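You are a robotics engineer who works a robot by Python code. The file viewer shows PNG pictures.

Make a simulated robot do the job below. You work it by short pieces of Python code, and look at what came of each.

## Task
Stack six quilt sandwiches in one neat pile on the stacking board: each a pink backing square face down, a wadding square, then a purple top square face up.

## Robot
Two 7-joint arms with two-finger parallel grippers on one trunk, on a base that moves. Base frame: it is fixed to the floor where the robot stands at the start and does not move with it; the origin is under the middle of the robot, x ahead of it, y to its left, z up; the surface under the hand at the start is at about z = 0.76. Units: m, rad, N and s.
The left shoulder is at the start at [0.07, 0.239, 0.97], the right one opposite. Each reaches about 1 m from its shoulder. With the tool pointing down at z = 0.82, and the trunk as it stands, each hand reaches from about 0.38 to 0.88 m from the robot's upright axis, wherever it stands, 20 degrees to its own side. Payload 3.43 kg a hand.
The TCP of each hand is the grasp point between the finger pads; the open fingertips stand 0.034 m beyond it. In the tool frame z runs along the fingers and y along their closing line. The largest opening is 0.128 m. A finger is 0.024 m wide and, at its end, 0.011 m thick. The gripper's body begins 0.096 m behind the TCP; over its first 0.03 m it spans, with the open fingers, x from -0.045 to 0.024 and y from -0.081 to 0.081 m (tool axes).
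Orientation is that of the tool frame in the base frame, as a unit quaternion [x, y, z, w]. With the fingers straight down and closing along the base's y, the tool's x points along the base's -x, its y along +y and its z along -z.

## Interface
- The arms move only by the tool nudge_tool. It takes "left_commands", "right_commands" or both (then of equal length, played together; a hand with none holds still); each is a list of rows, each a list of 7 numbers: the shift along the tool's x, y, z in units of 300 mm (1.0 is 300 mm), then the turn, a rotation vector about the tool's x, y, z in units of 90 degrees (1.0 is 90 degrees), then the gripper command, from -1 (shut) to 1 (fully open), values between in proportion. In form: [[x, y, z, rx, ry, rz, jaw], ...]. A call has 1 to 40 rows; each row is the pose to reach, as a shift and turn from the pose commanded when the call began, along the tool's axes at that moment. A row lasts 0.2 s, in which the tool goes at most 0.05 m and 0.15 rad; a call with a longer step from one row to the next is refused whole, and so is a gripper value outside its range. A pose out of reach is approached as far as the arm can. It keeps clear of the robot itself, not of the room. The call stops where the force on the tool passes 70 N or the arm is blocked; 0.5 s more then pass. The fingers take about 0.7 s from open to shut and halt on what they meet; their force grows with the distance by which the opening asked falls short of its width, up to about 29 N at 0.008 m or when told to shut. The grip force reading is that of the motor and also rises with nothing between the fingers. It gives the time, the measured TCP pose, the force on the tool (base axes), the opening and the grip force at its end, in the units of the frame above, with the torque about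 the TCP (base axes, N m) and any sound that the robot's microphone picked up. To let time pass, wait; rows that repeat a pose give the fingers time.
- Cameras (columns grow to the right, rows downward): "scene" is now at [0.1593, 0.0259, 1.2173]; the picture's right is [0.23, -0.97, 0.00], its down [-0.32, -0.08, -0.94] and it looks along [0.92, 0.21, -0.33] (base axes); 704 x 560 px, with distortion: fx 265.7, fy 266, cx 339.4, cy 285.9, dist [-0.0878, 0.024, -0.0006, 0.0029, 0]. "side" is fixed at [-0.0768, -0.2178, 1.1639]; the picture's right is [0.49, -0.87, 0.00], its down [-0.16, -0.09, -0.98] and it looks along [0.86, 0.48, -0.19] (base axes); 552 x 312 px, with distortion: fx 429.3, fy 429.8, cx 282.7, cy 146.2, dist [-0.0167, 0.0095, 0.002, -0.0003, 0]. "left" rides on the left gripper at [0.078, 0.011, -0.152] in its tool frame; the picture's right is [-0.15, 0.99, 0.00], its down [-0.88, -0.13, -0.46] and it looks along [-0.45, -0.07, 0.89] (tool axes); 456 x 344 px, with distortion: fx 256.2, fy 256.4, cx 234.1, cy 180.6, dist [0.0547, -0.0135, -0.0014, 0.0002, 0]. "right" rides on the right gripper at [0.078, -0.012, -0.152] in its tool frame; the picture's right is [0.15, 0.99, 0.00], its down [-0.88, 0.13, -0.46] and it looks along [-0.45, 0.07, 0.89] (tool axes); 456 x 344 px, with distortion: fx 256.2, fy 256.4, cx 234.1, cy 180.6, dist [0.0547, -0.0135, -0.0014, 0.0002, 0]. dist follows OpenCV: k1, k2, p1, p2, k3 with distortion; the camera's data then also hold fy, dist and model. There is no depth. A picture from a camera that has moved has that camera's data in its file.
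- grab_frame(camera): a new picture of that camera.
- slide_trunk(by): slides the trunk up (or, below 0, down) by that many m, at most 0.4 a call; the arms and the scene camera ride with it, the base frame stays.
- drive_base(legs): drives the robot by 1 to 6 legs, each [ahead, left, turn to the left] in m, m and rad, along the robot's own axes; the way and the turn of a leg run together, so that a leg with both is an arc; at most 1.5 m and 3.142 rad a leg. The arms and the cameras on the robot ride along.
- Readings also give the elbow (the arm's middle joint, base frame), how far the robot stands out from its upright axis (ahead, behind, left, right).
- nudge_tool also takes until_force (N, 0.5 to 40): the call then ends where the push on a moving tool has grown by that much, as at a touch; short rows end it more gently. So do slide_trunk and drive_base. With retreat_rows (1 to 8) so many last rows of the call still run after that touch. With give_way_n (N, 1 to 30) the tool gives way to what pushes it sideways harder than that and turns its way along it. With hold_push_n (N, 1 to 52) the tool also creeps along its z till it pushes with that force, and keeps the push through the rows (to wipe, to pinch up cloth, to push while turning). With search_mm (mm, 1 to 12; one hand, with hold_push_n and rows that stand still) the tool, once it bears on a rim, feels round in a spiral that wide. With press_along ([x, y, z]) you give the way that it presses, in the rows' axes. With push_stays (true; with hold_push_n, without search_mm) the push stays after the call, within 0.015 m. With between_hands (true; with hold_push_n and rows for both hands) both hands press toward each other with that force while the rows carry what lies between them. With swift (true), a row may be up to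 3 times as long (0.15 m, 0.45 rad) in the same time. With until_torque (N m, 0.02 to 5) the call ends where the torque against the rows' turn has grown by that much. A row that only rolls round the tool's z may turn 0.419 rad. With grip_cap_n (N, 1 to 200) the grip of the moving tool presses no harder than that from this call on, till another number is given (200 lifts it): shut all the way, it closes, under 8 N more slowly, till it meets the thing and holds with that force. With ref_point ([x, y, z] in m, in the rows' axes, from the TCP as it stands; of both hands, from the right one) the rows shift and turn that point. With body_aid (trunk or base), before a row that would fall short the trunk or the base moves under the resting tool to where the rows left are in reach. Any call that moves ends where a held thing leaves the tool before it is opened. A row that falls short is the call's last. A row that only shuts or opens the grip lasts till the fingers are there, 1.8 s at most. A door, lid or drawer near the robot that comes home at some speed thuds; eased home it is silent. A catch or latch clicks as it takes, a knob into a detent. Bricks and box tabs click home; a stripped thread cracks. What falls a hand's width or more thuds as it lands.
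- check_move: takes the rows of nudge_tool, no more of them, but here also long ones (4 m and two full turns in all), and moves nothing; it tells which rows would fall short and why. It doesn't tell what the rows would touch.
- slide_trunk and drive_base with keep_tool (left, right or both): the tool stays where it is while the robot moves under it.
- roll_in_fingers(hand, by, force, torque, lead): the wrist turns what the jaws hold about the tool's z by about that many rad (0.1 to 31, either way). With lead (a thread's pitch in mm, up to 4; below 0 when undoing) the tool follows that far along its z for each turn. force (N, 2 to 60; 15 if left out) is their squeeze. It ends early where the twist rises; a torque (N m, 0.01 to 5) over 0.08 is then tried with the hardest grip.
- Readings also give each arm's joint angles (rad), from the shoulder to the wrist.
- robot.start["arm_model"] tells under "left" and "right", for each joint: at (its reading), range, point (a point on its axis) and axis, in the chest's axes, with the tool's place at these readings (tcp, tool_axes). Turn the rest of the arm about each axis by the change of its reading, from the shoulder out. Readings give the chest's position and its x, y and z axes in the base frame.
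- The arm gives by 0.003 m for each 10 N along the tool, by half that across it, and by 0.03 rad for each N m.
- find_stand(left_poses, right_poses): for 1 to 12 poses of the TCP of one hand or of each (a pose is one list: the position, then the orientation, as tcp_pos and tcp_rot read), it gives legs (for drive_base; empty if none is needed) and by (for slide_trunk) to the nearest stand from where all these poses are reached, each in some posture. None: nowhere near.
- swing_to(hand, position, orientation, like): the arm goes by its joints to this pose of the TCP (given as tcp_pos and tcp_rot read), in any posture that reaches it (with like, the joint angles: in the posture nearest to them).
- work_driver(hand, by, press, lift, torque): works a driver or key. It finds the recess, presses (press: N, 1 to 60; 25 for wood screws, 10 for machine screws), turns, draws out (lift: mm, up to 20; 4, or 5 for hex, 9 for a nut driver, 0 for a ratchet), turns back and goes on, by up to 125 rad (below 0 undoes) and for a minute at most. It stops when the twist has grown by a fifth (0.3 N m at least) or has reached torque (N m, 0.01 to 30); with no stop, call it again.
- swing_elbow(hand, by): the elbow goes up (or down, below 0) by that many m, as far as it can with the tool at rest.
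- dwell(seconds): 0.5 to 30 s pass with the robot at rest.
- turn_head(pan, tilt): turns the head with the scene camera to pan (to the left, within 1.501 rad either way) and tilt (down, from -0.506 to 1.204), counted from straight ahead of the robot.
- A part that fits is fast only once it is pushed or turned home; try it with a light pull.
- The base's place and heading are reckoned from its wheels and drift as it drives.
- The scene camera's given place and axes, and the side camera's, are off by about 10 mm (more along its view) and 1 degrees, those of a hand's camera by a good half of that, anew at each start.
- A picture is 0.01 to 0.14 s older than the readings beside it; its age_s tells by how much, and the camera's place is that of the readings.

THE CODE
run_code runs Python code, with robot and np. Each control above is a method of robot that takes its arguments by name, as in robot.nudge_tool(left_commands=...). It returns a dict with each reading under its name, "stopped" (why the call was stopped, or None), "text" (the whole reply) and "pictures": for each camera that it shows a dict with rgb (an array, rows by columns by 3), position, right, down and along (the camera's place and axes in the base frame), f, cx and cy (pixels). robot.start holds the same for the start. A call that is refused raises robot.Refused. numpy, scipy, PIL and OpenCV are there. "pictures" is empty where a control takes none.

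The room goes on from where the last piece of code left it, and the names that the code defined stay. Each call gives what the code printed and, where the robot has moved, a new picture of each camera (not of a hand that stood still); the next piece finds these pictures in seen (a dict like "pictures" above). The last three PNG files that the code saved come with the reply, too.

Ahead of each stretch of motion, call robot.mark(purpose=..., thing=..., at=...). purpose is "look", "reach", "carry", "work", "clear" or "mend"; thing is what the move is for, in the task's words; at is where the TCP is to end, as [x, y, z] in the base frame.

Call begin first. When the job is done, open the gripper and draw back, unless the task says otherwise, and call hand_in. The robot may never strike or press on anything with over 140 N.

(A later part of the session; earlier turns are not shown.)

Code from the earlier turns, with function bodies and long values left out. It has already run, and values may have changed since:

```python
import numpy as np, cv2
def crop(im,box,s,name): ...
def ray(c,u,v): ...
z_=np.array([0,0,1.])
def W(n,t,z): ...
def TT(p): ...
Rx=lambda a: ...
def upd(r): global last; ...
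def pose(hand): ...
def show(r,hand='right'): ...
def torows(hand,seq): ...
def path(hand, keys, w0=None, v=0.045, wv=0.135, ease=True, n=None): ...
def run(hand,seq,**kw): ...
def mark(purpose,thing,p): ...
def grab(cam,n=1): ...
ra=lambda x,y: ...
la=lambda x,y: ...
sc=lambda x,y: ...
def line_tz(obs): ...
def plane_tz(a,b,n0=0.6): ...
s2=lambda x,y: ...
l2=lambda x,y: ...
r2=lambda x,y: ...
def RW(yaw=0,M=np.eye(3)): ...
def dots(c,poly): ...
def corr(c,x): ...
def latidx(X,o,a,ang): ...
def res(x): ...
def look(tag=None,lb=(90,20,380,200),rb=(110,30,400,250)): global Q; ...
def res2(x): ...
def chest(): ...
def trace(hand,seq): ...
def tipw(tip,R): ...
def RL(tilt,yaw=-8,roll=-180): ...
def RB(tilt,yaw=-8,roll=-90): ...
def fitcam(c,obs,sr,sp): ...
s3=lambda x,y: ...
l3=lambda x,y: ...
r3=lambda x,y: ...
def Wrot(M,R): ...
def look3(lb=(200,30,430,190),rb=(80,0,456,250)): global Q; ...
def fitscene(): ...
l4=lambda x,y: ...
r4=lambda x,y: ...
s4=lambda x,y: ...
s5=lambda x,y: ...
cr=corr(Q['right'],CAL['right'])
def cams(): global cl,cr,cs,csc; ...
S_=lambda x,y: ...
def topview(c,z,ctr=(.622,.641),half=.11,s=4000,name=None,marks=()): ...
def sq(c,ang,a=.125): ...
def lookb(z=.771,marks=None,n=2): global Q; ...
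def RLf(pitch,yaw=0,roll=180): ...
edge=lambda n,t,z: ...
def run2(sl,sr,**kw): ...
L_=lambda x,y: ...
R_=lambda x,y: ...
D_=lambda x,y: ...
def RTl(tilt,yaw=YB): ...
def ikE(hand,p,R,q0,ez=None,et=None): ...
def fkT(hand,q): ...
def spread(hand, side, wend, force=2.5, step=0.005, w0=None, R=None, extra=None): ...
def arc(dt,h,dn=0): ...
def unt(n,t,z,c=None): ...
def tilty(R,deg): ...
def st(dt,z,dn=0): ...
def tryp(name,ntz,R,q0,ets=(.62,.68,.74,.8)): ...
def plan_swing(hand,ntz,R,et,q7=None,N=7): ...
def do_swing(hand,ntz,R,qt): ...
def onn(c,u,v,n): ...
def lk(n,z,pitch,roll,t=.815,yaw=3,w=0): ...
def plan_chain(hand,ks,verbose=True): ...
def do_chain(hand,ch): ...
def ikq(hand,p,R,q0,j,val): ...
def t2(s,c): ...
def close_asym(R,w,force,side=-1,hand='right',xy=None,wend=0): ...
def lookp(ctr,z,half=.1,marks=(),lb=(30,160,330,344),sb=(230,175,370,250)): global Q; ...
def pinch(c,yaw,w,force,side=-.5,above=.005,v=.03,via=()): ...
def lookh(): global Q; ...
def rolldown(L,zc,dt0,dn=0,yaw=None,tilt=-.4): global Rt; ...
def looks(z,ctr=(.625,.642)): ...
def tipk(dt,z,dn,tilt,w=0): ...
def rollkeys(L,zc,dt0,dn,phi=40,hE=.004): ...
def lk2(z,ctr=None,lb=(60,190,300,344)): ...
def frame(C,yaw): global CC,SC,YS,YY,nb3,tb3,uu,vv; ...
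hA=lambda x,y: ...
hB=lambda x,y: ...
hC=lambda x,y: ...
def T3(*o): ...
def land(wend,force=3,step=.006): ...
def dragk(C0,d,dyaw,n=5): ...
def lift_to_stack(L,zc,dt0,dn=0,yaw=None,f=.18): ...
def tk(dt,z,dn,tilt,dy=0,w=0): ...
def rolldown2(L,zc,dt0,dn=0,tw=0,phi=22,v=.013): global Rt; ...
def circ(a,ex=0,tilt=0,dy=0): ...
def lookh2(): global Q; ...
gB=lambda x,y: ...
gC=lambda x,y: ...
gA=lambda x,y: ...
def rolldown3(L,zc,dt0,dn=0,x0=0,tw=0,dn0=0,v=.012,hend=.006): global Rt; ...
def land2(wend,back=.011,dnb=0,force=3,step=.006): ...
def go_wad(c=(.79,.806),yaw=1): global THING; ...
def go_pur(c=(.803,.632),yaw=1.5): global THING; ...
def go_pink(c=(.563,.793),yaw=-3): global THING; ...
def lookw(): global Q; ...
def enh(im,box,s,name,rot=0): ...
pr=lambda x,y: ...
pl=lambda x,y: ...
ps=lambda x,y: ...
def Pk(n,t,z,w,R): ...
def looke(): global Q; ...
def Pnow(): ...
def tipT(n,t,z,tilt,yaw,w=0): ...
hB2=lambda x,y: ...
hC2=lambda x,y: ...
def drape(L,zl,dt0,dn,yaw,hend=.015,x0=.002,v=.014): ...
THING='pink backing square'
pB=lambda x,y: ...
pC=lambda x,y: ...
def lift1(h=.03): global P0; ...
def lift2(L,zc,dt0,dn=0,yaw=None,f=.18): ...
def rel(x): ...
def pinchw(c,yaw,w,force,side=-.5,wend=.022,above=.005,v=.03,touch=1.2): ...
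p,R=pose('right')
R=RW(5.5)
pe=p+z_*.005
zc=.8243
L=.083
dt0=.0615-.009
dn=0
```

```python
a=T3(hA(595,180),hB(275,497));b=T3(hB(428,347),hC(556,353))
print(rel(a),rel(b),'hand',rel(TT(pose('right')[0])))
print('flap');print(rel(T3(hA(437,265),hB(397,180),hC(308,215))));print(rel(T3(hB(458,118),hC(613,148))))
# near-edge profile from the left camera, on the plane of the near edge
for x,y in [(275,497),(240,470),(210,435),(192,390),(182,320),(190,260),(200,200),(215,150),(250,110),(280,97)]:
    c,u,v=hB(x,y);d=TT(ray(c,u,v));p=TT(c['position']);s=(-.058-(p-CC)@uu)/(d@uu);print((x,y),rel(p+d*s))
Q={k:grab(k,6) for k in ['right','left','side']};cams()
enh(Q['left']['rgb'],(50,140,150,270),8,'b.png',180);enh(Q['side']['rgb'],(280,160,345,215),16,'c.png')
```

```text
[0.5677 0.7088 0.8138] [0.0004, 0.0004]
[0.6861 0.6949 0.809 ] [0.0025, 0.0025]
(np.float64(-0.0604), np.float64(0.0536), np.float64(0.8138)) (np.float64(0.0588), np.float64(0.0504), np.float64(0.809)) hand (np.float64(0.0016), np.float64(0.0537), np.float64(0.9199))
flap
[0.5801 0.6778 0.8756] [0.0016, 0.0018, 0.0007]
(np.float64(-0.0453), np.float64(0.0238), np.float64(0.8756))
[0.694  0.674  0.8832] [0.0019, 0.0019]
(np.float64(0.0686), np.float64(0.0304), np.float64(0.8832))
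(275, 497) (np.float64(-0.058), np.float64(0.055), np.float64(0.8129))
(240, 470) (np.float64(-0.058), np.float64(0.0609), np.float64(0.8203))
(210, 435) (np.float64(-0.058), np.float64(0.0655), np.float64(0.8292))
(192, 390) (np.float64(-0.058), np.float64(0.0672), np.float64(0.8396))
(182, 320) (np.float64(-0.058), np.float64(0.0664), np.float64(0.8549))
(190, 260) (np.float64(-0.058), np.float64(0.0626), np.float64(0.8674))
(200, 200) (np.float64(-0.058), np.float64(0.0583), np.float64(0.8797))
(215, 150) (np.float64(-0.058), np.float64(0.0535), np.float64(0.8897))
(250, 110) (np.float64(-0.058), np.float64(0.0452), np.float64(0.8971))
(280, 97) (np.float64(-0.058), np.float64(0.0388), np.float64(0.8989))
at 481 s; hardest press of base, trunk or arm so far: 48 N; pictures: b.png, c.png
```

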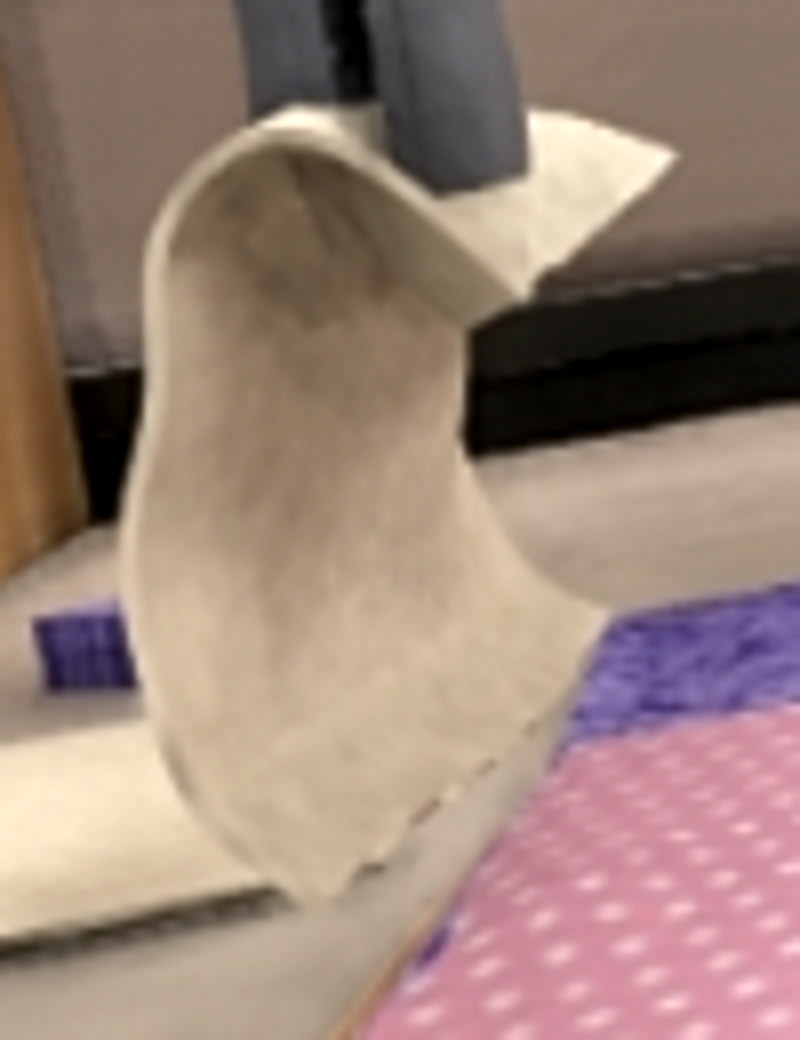

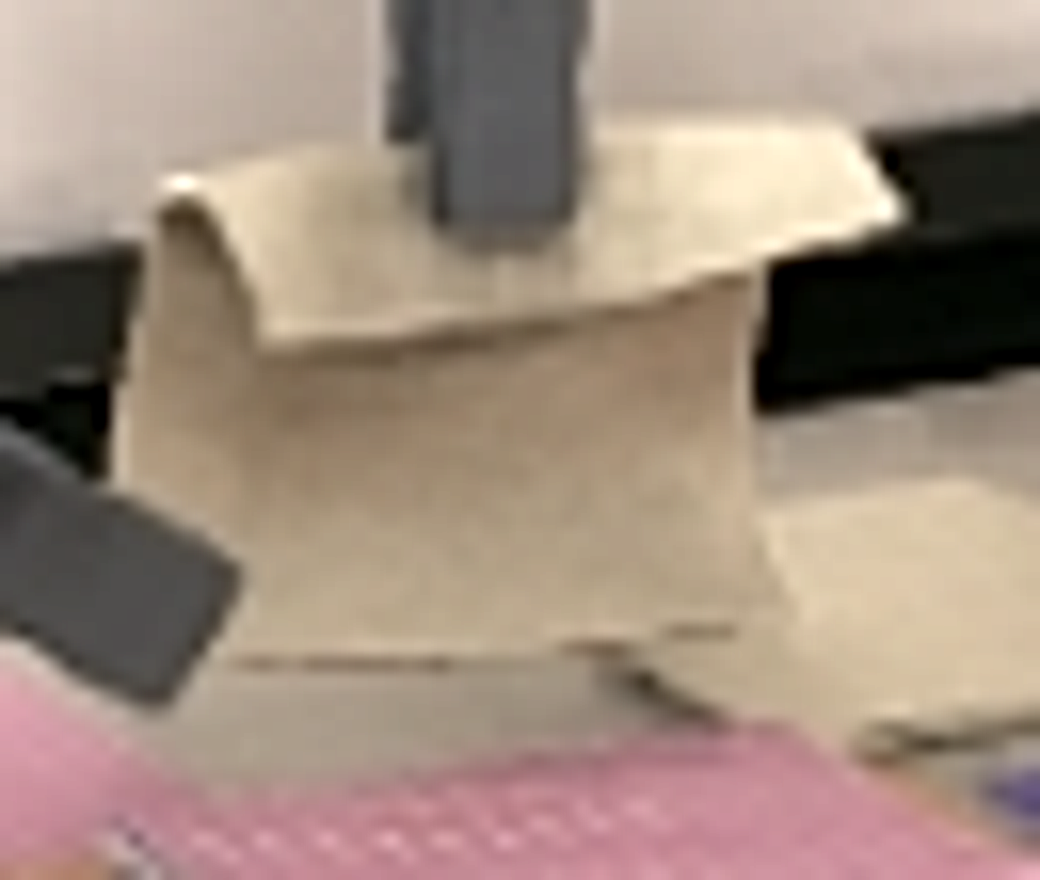

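```python
Rt=tilty(RW(YY),-.4);zl=.788;d0=.0555;dn=.001
kk=[(0,.082),(.001,.073),(.0147,.069),(.030,.0644),(.0463,.055)]
mark('carry',THING,st(d0-.077,zc,dn))
r=run('right',path('right',[tk(d0-x,zl+h,dn,0) for x,h in kk],w0=0,v=.012,wv=.07))
lookh()
```

```text
right t=483.2 ntz [0.6235 0.6596 0.8767] rot [ 0.3 -0.3 -5.1] F [ 0.1 -0.1  0.2] w 0.0036 gf 29.0 elb [0.73 0.33 1.11] q [ 1.04  0.82 -1.29  1.98 -1.94  1.6  -1.07] stop None
at 484 s; hardest press of base, trunk or arm so far: 48 N; pictures: scene, right, side, a.png, b.png, c.png
```

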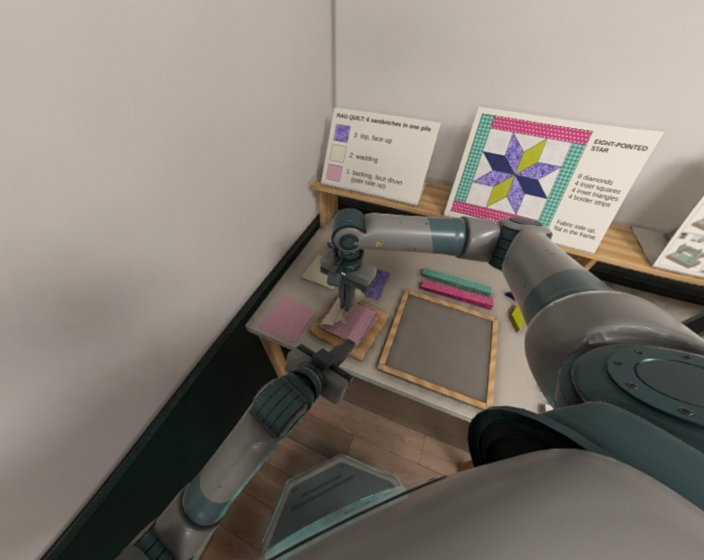

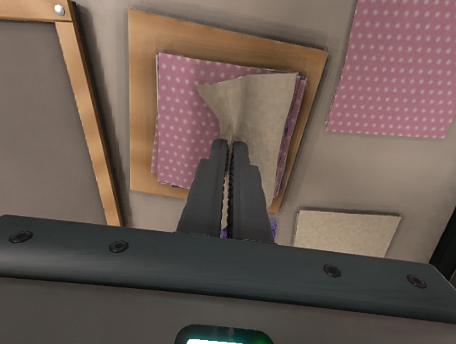

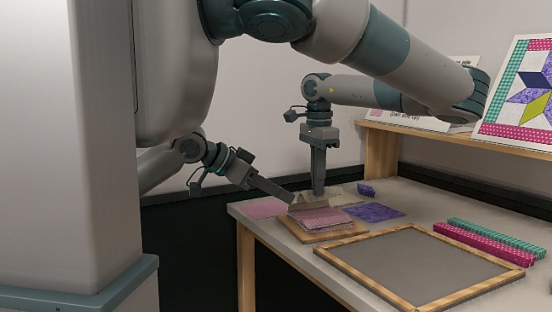

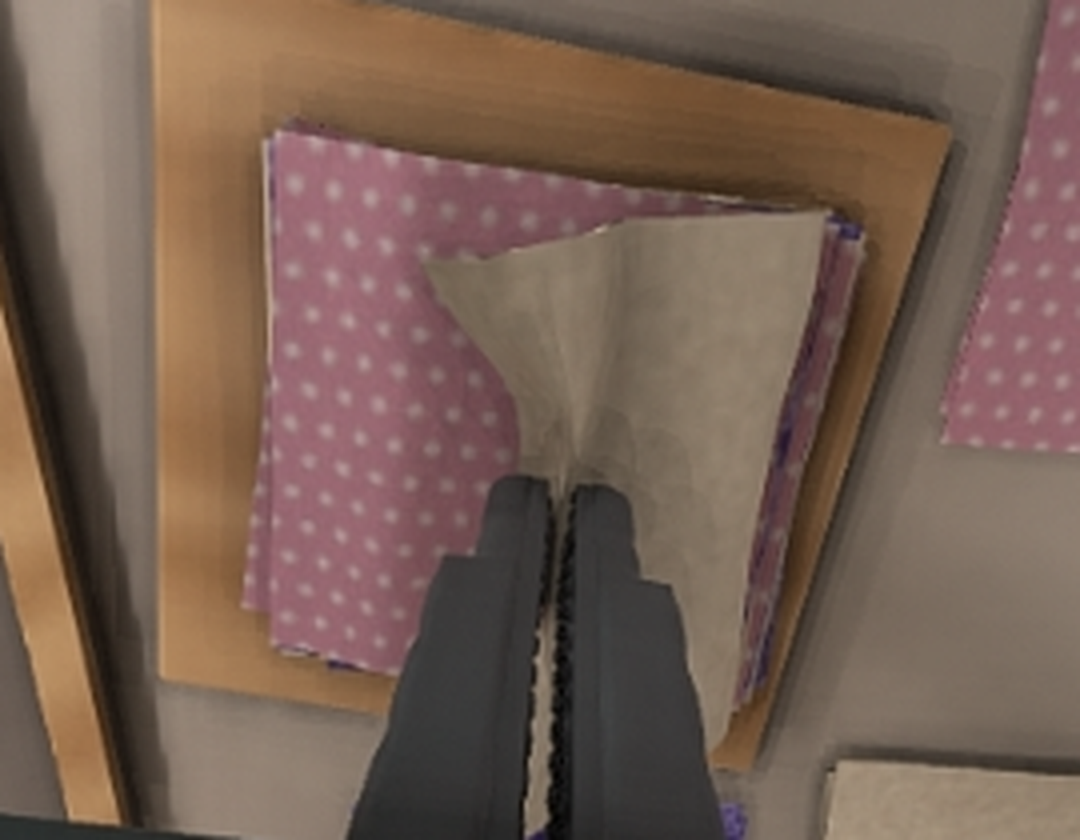

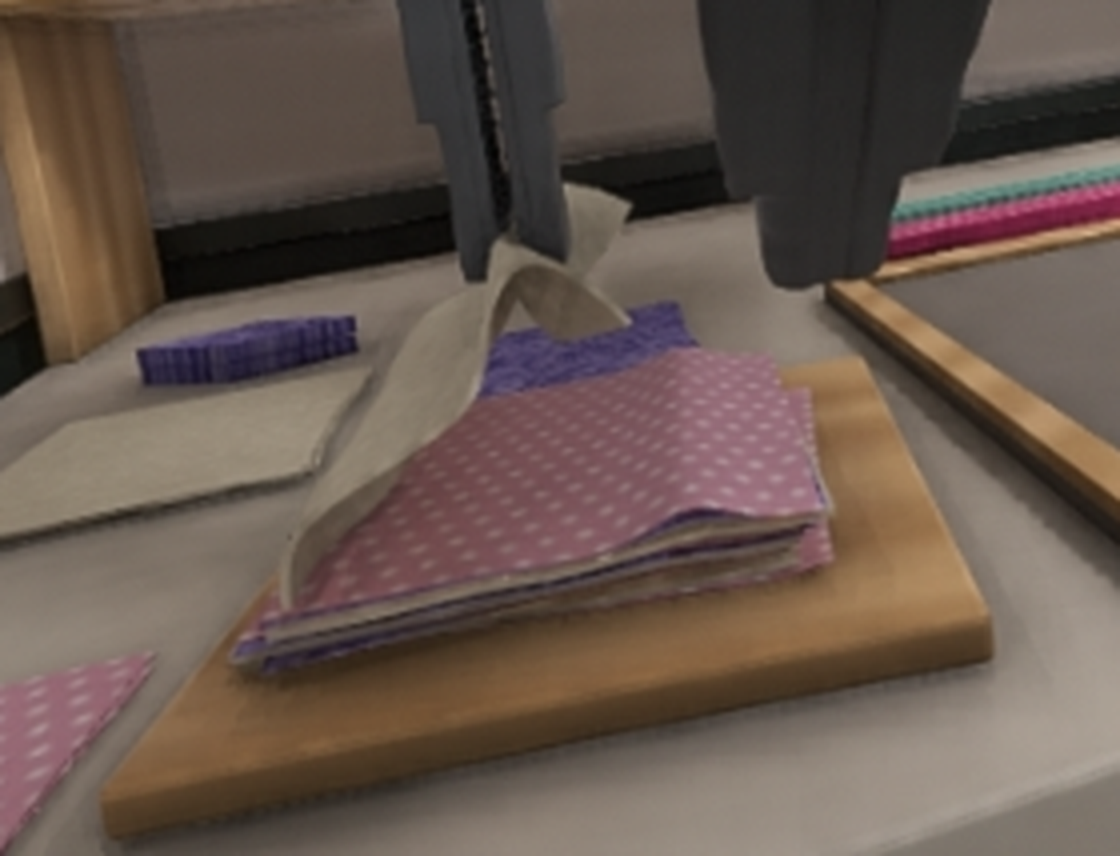

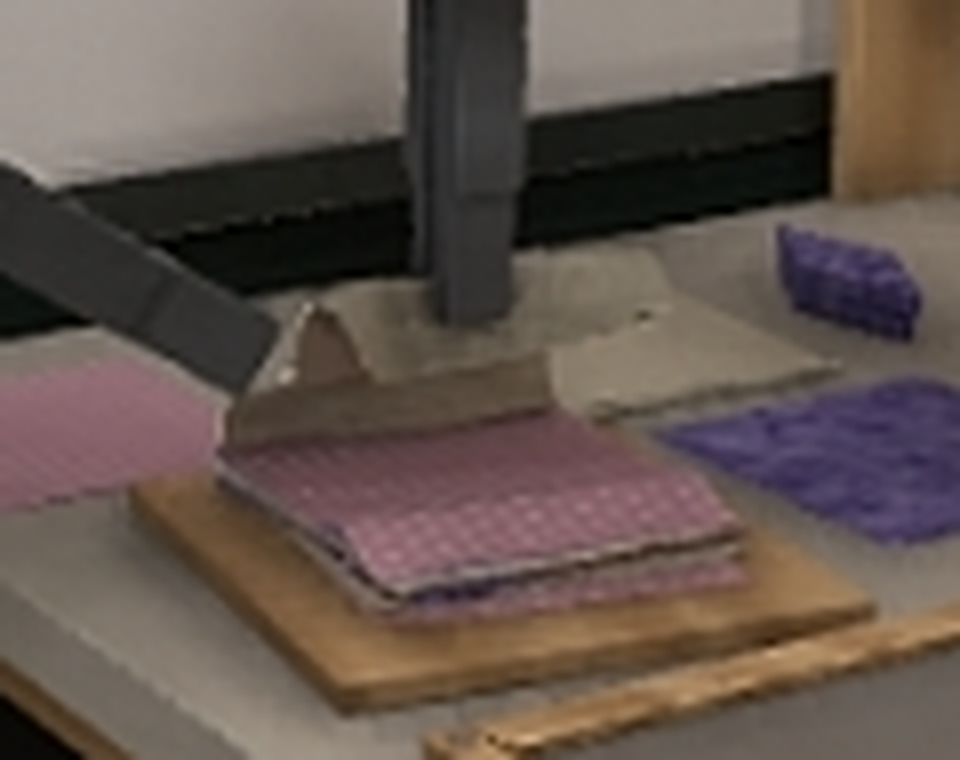

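```python
kk=[(.062,.043),(.0745,.0267),(.080,.015),(.081,.009)]
r=run('right',path('right',[tk(d0-x,zl+h,dn,0) for x,h in kk],w0=0,v=.012,wv=.07))
lk2(.791)
```

```text
right t=487.1 ntz [0.6227 0.6238 0.8323] rot [-0.1  0.1 -5.3] F [-1.5 -0.6  0.6] w 0.0036 gf 29.1 elb [0.72 0.3  1.1 ] q [ 0.96  0.88 -1.31  2.   -2.01  1.52 -1.09] stop None
at 487 s; hardest press of base, trunk or arm so far: 48 N; pictures: scene, right, side, a.png, b.png, c.png
```

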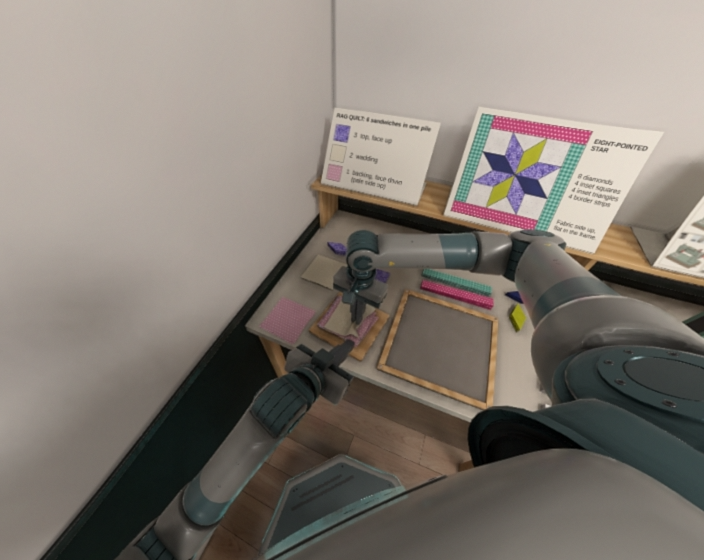

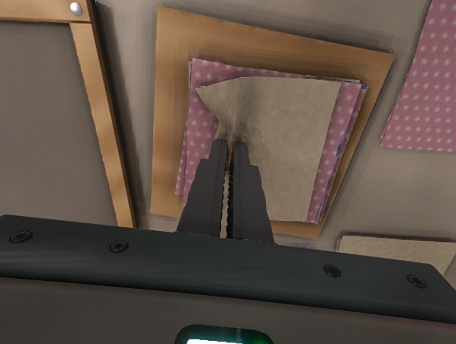

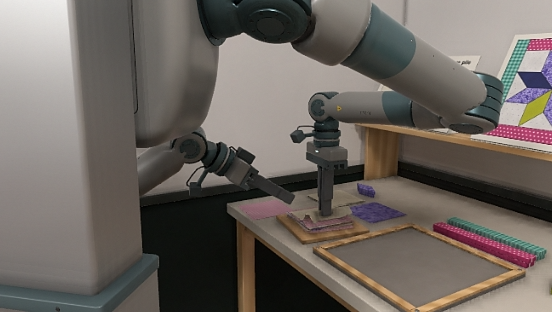

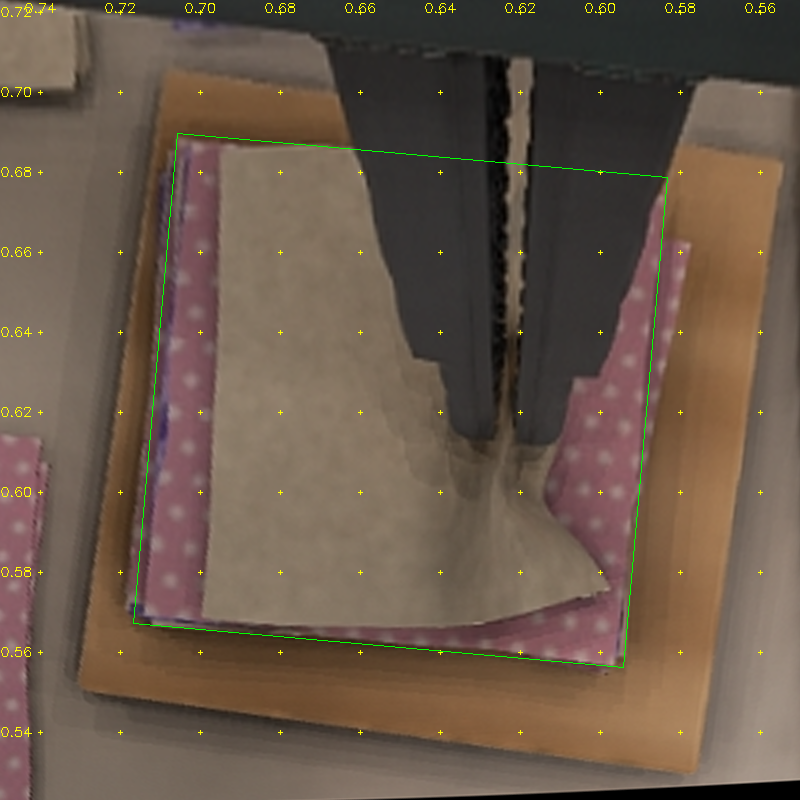

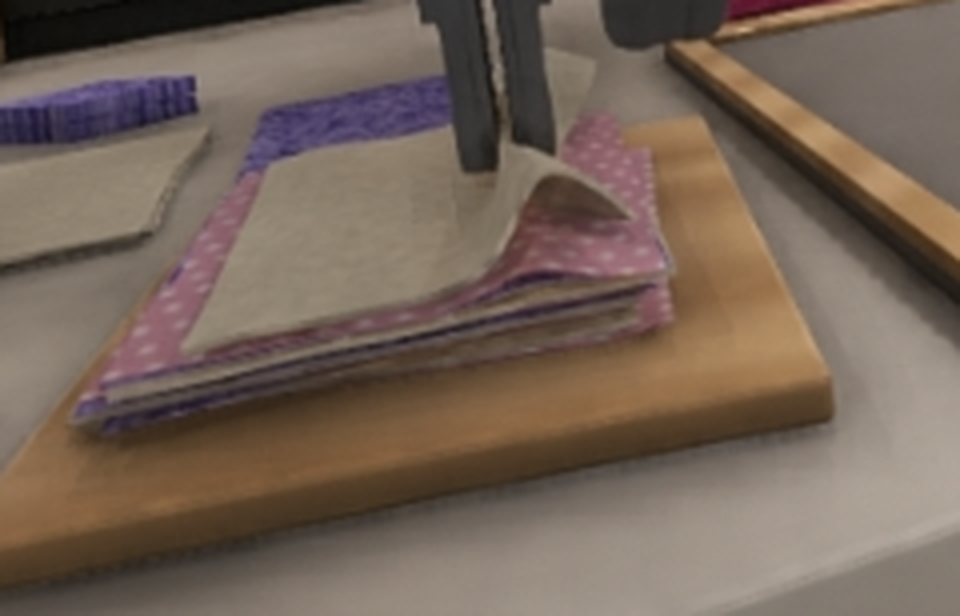

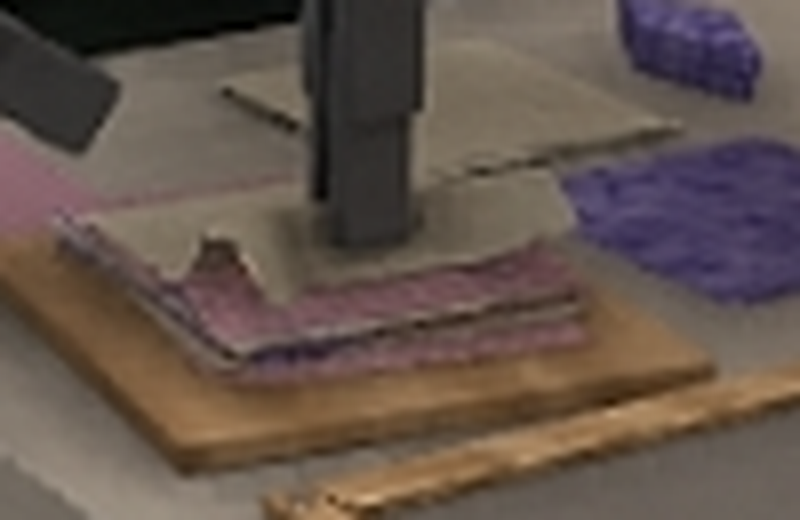

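```python
Rt=tilty(RW(YY-3.2),-.4);pe=W(.6194,.6305,.8285)
r=run('right',path('right',[(pe,Rt,0)],w0=0,v=.003,wv=.03))
lk2(.791)
```

```text
right t=488.2 ntz [0.6199 0.6298 0.8279] rot [-0.6  0.2 -8.2] F [ 0.  -0.4  0. ] w 0.0036 gf 28.9 elb [0.72 0.31 1.1 ] q [ 0.95  0.86 -1.31  1.99 -2.02  1.53 -1.03] stop None
at 488 s; hardest press of base, trunk or arm so far: 48 N; pictures: scene, right, side, a.png, b.png, c.png
```

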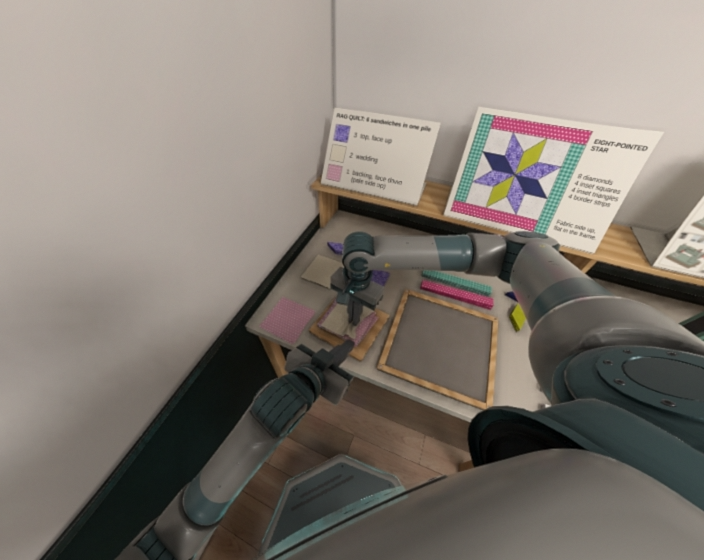

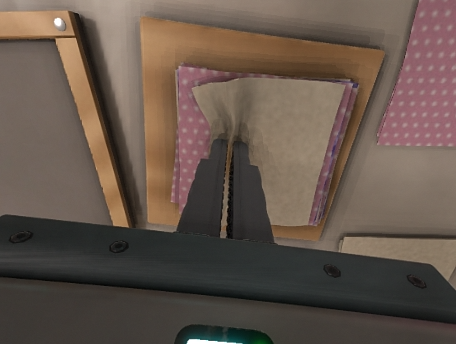

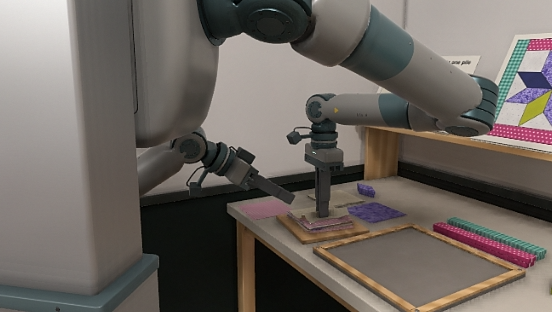

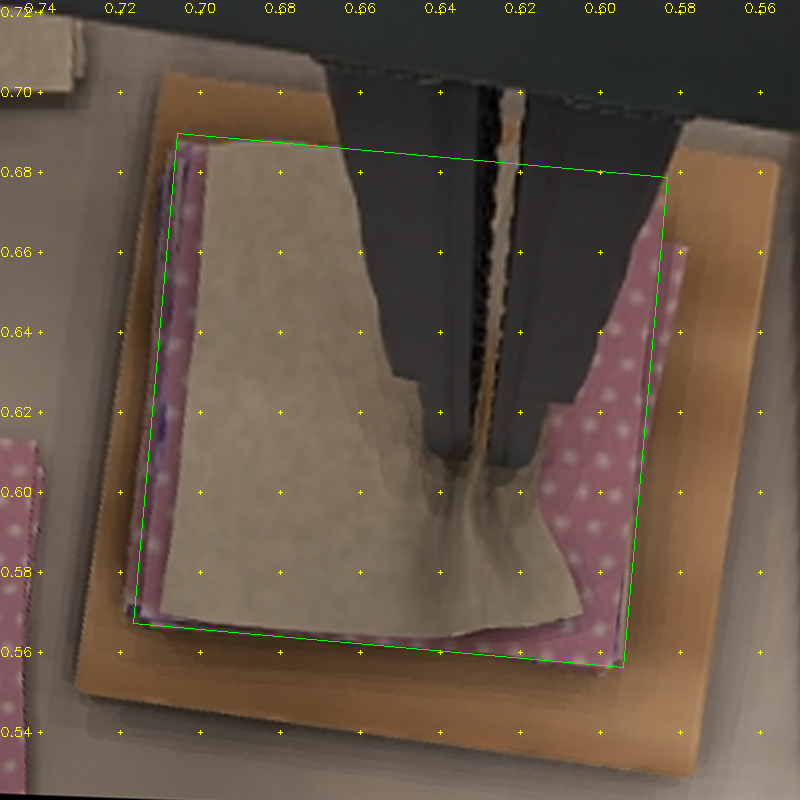

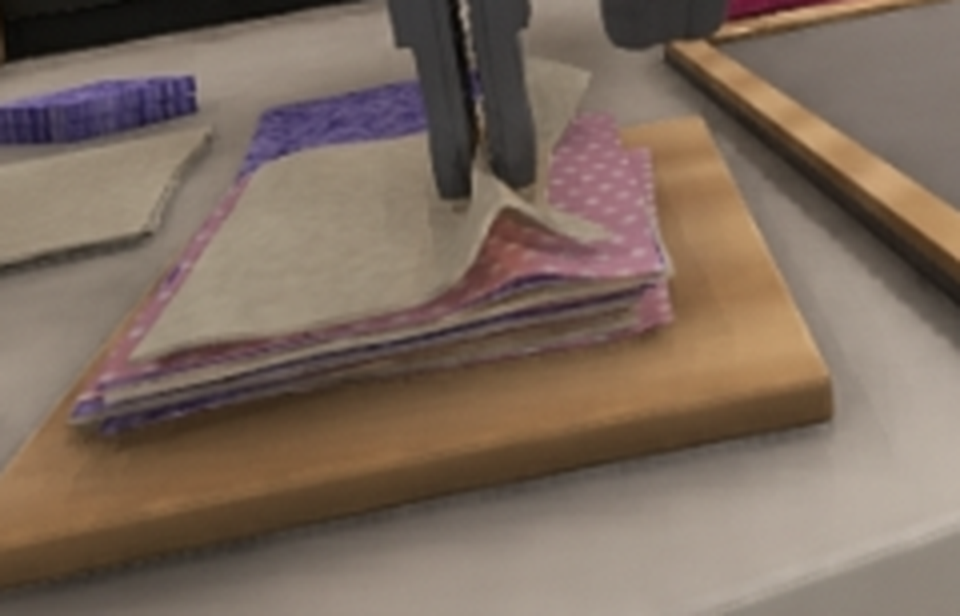

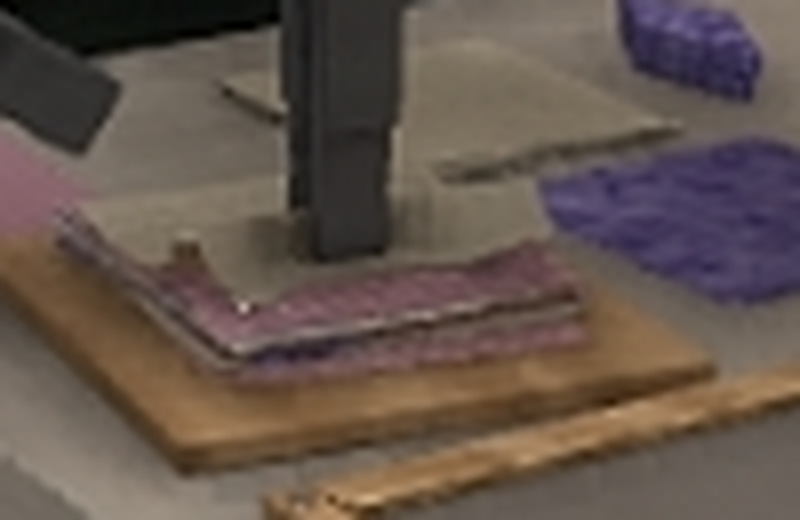

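```python
r=land2(.038,back=.005);lk2(.791)
```

```text
right t=489.4 ntz [0.621  0.6302 0.8222] rot [-0.5  0.2 -8.2] F [-0.7 -1.4  2.4] w 0.0036 gf 29.2 elb [0.72 0.31 1.09] q [ 0.95  0.86 -1.31  1.98 -2.02  1.52 -1.04] stop stopped in row 1 (right hand): the force on the tool changed by as much as was asked; the commanded pose now lies on the row's line, as far along as the tool got
contact 0.8222 expected 0.8243
right t=491.9 ntz [0.6179 0.6172 0.8214] rot [-0.2 -0.1 -8.7] F [ 0.1 -0.4  3.1] w 0.0379 gf 0.0 elb [0.72 0.3  1.09] q [ 0.93  0.88 -1.32  2.01 -2.04  1.52 -1.02] stop None
at 492 s; hardest press of base, trunk or arm so far: 48 N; pictures: scene, right, side, a.png, b.png, c.png
```

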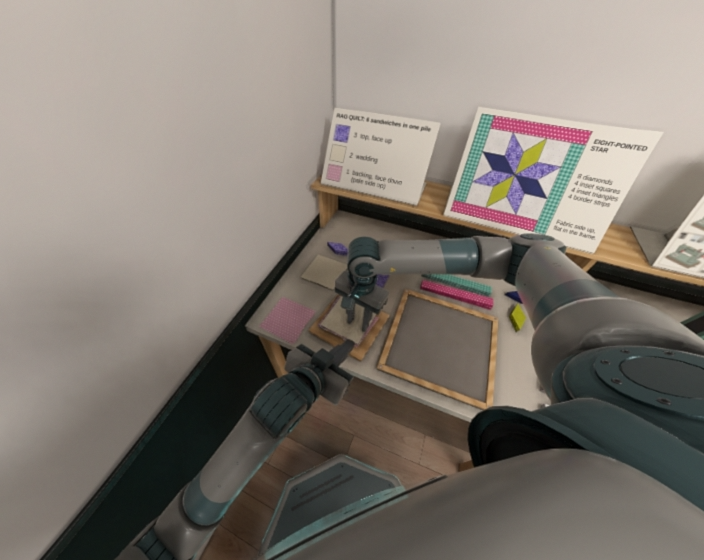

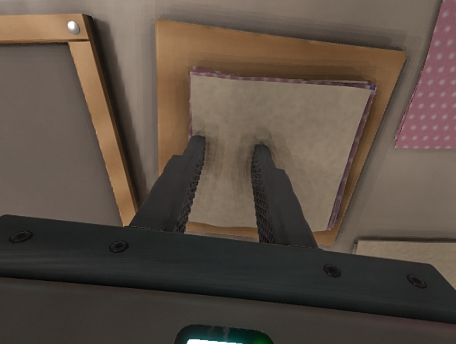

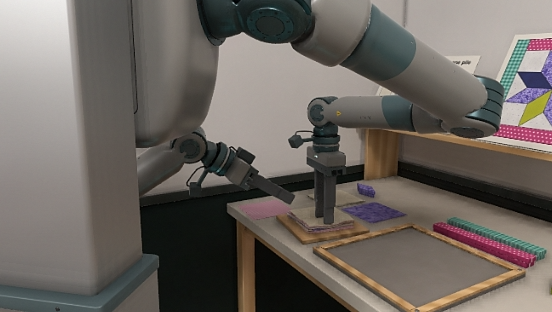

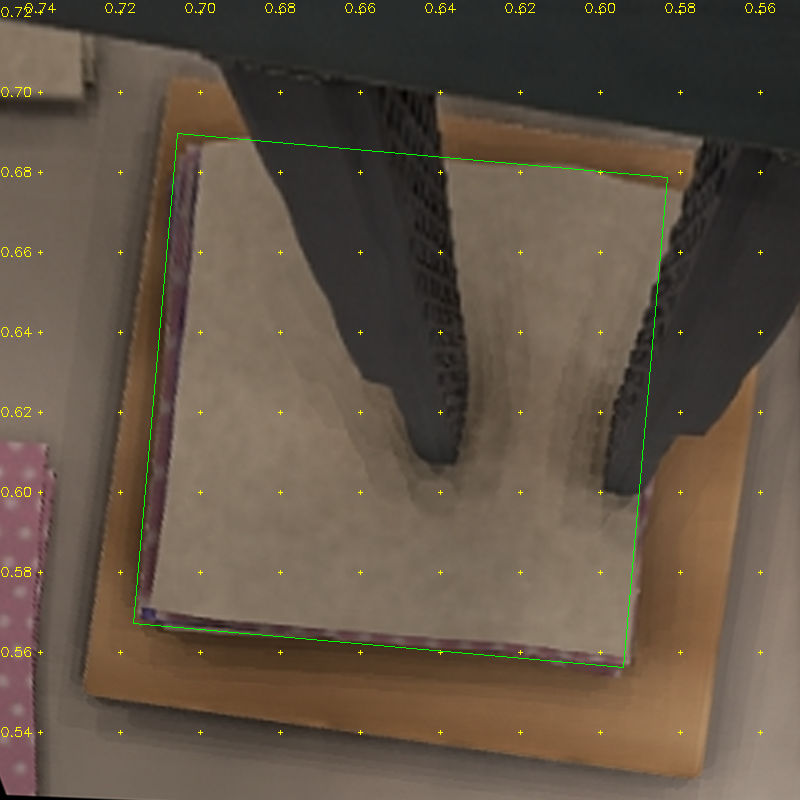

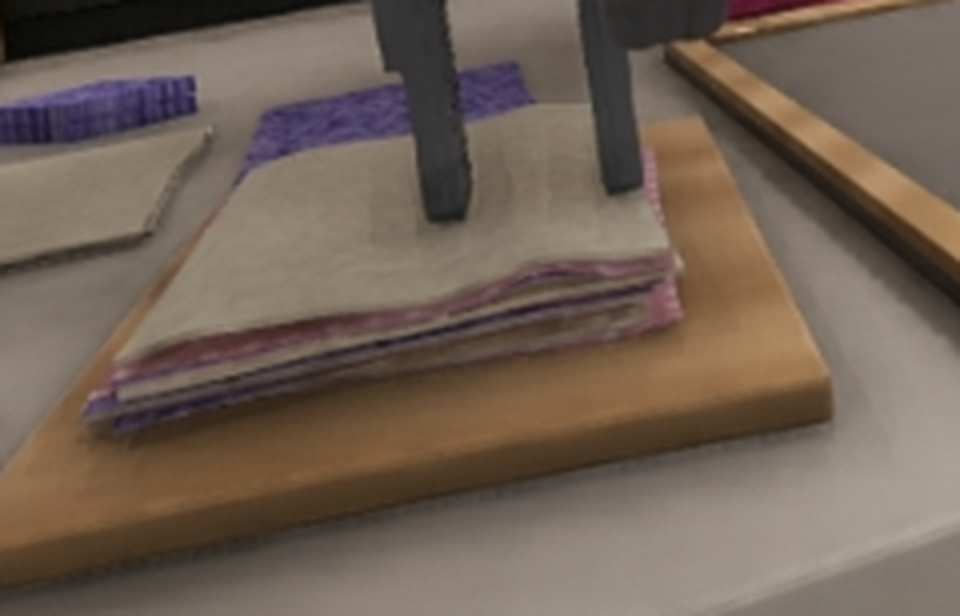

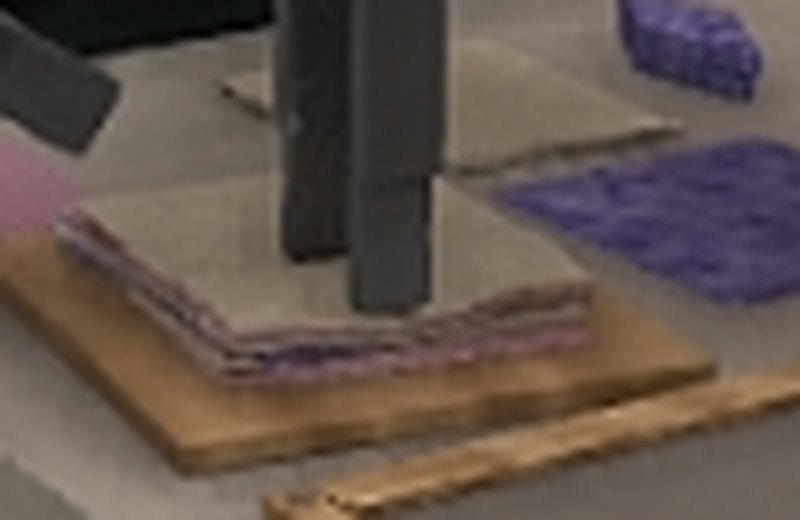

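```python
go_pur(c=(.812,.634),yaw=.5)
lookp((.812,.66),.763,lb=(0,170,300,344))
```

```text
right t=493.9 ntz [0.8127 0.6346 0.8423] rot [0.1 0.1 0.7] F [-0.3 -0.2  0. ] w 0.0418 gf 0.0 elb [0.73 0.31 1.14] q [ 1.06  0.9  -1.26  1.48 -1.87  1.45 -1.73] stop None
at 494 s; hardest press of base, trunk or arm so far: 48 N; pictures: scene, right, side, a.png, b.png, c.png
```

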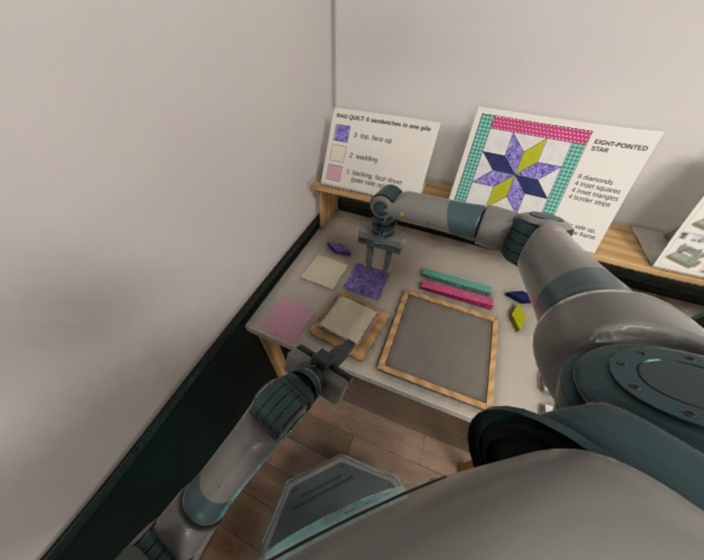

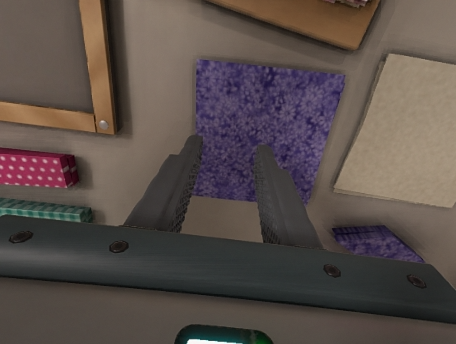

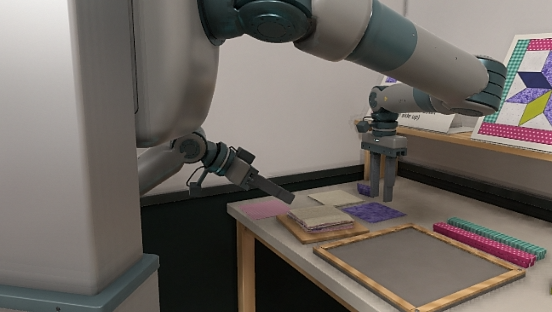

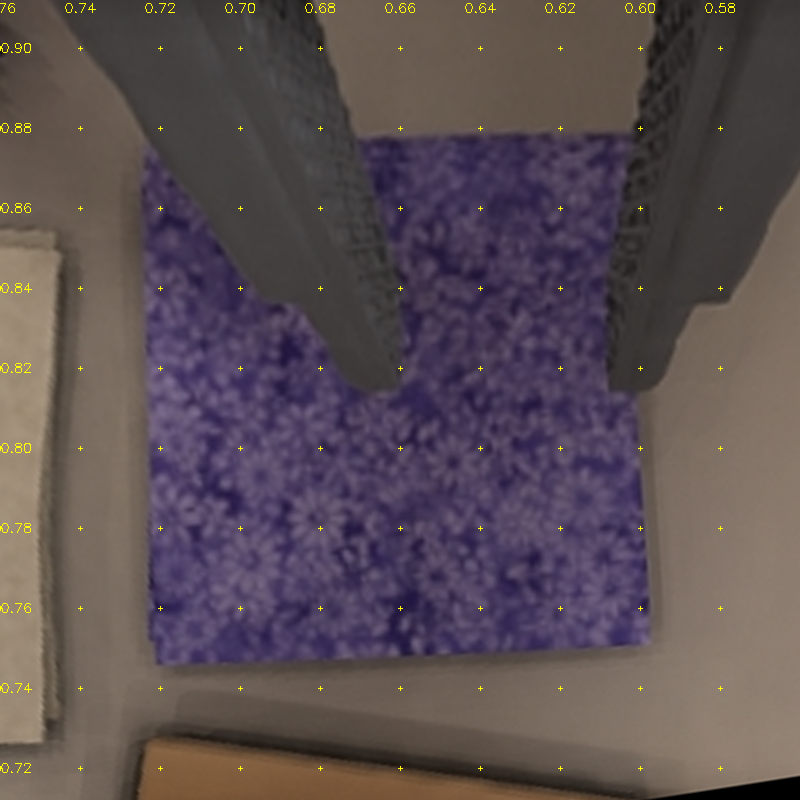

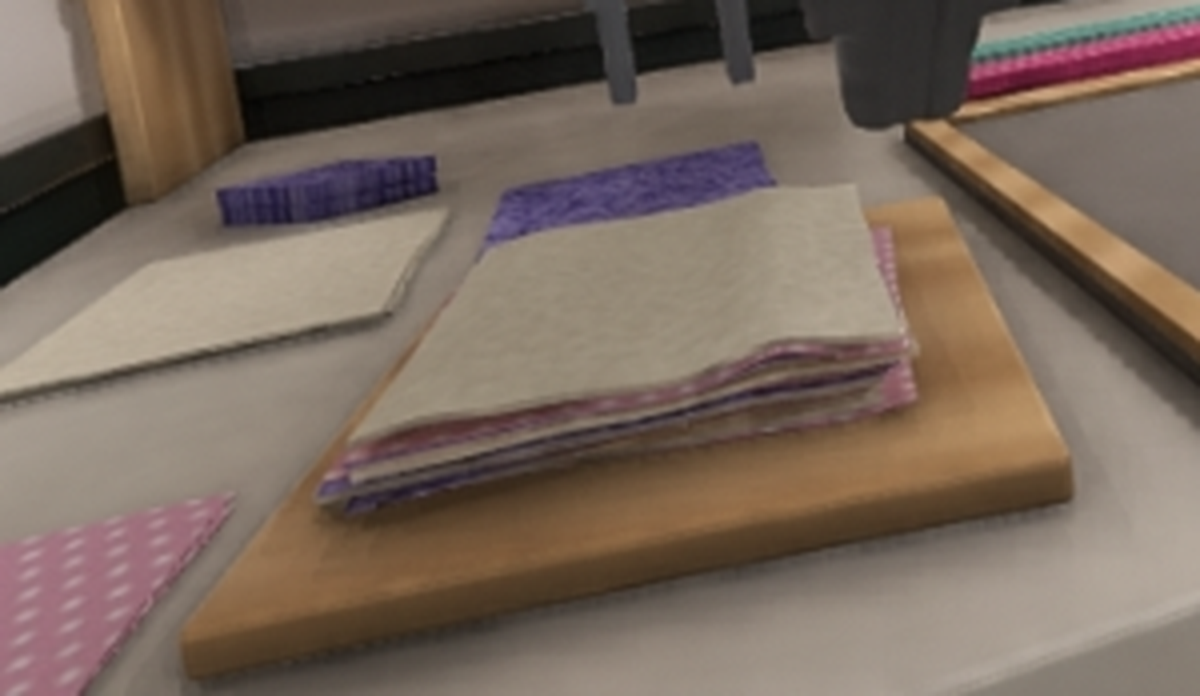

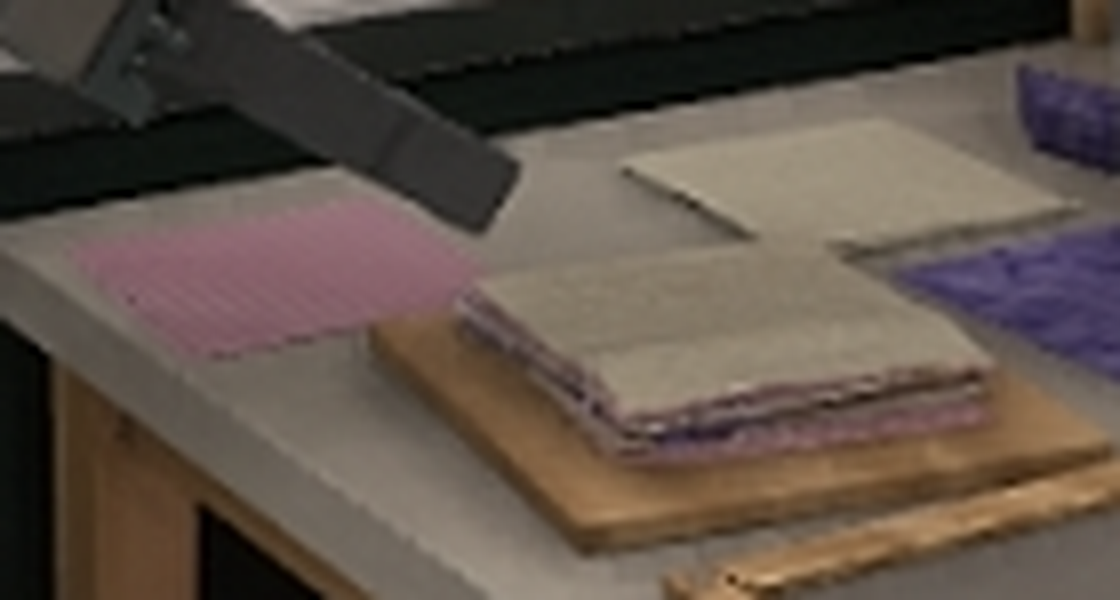

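```python
cc=[T3(pB(347,440),pC(470,283)),T3(pB(905,335),pC(632,417)),T3(pB(855,184),pC(995,360)),T3(pB(485,252),pC(790,240))]
print(np.mean(cc,0))
r=pinch((.811,.635,.7968),2.3,.042,2.6)
Q={k:grab(k,3) for k in ['right','left','side']};cams()
crop(Q['right']['rgb'],(130,10,400,230),4,'a.png')
topview(cr,.763,ctr=(.812,.66),half=.1,name='b.png');
```

```text
[0.5708 0.7154 0.7903] [0.0003, 0.0003]
[0.5563 0.5917 0.789 ] [0.0006, 0.0006]
[0.6818 0.5803 0.787 ] [0.0022, 0.0022]
[0.6919 0.7067 0.7876] [0.0022, 0.0022]
[0.6252 0.6485 0.7885]
right t=495.1 ntz [0.8108 0.6373 0.8035] rot [ 0.  -0.1  2.2] F [-0.6  0.1 -0.6] w 0.0418 gf 0.0 elb [0.73 0.32 1.12] q [ 1.02  0.87 -1.28  1.43 -1.9   1.38 -1.76] stop None
right t=496.2 ntz [0.8115 0.6357 0.7961] rot [ 0.  -0.1  2.2] F [-1.6  0.2  2.2] w 0.0418 gf 0.1 elb [0.72 0.31 1.11] q [ 1.01  0.87 -1.28  1.42 -1.91  1.37 -1.77] stop stopped in row 1 (right hand): the force on the tool changed by as much as was asked; the commanded pose now lies on the row's line, as far along as the tool got
right t=498.6 ntz [0.809  0.6441 0.7961] rot [-0.1  0.2  2.2] F [ 0.5 -1.5  2.6] w 0.0023 gf 28.8 elb [0.72 0.32 1.11] q [ 1.02  0.84 -1.28  1.4  -1.9   1.38 -1.77] stop None
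at 499 s; hardest press of base, trunk or arm so far: 48 N; pictures: scene, right, side, a.png, b.png
```

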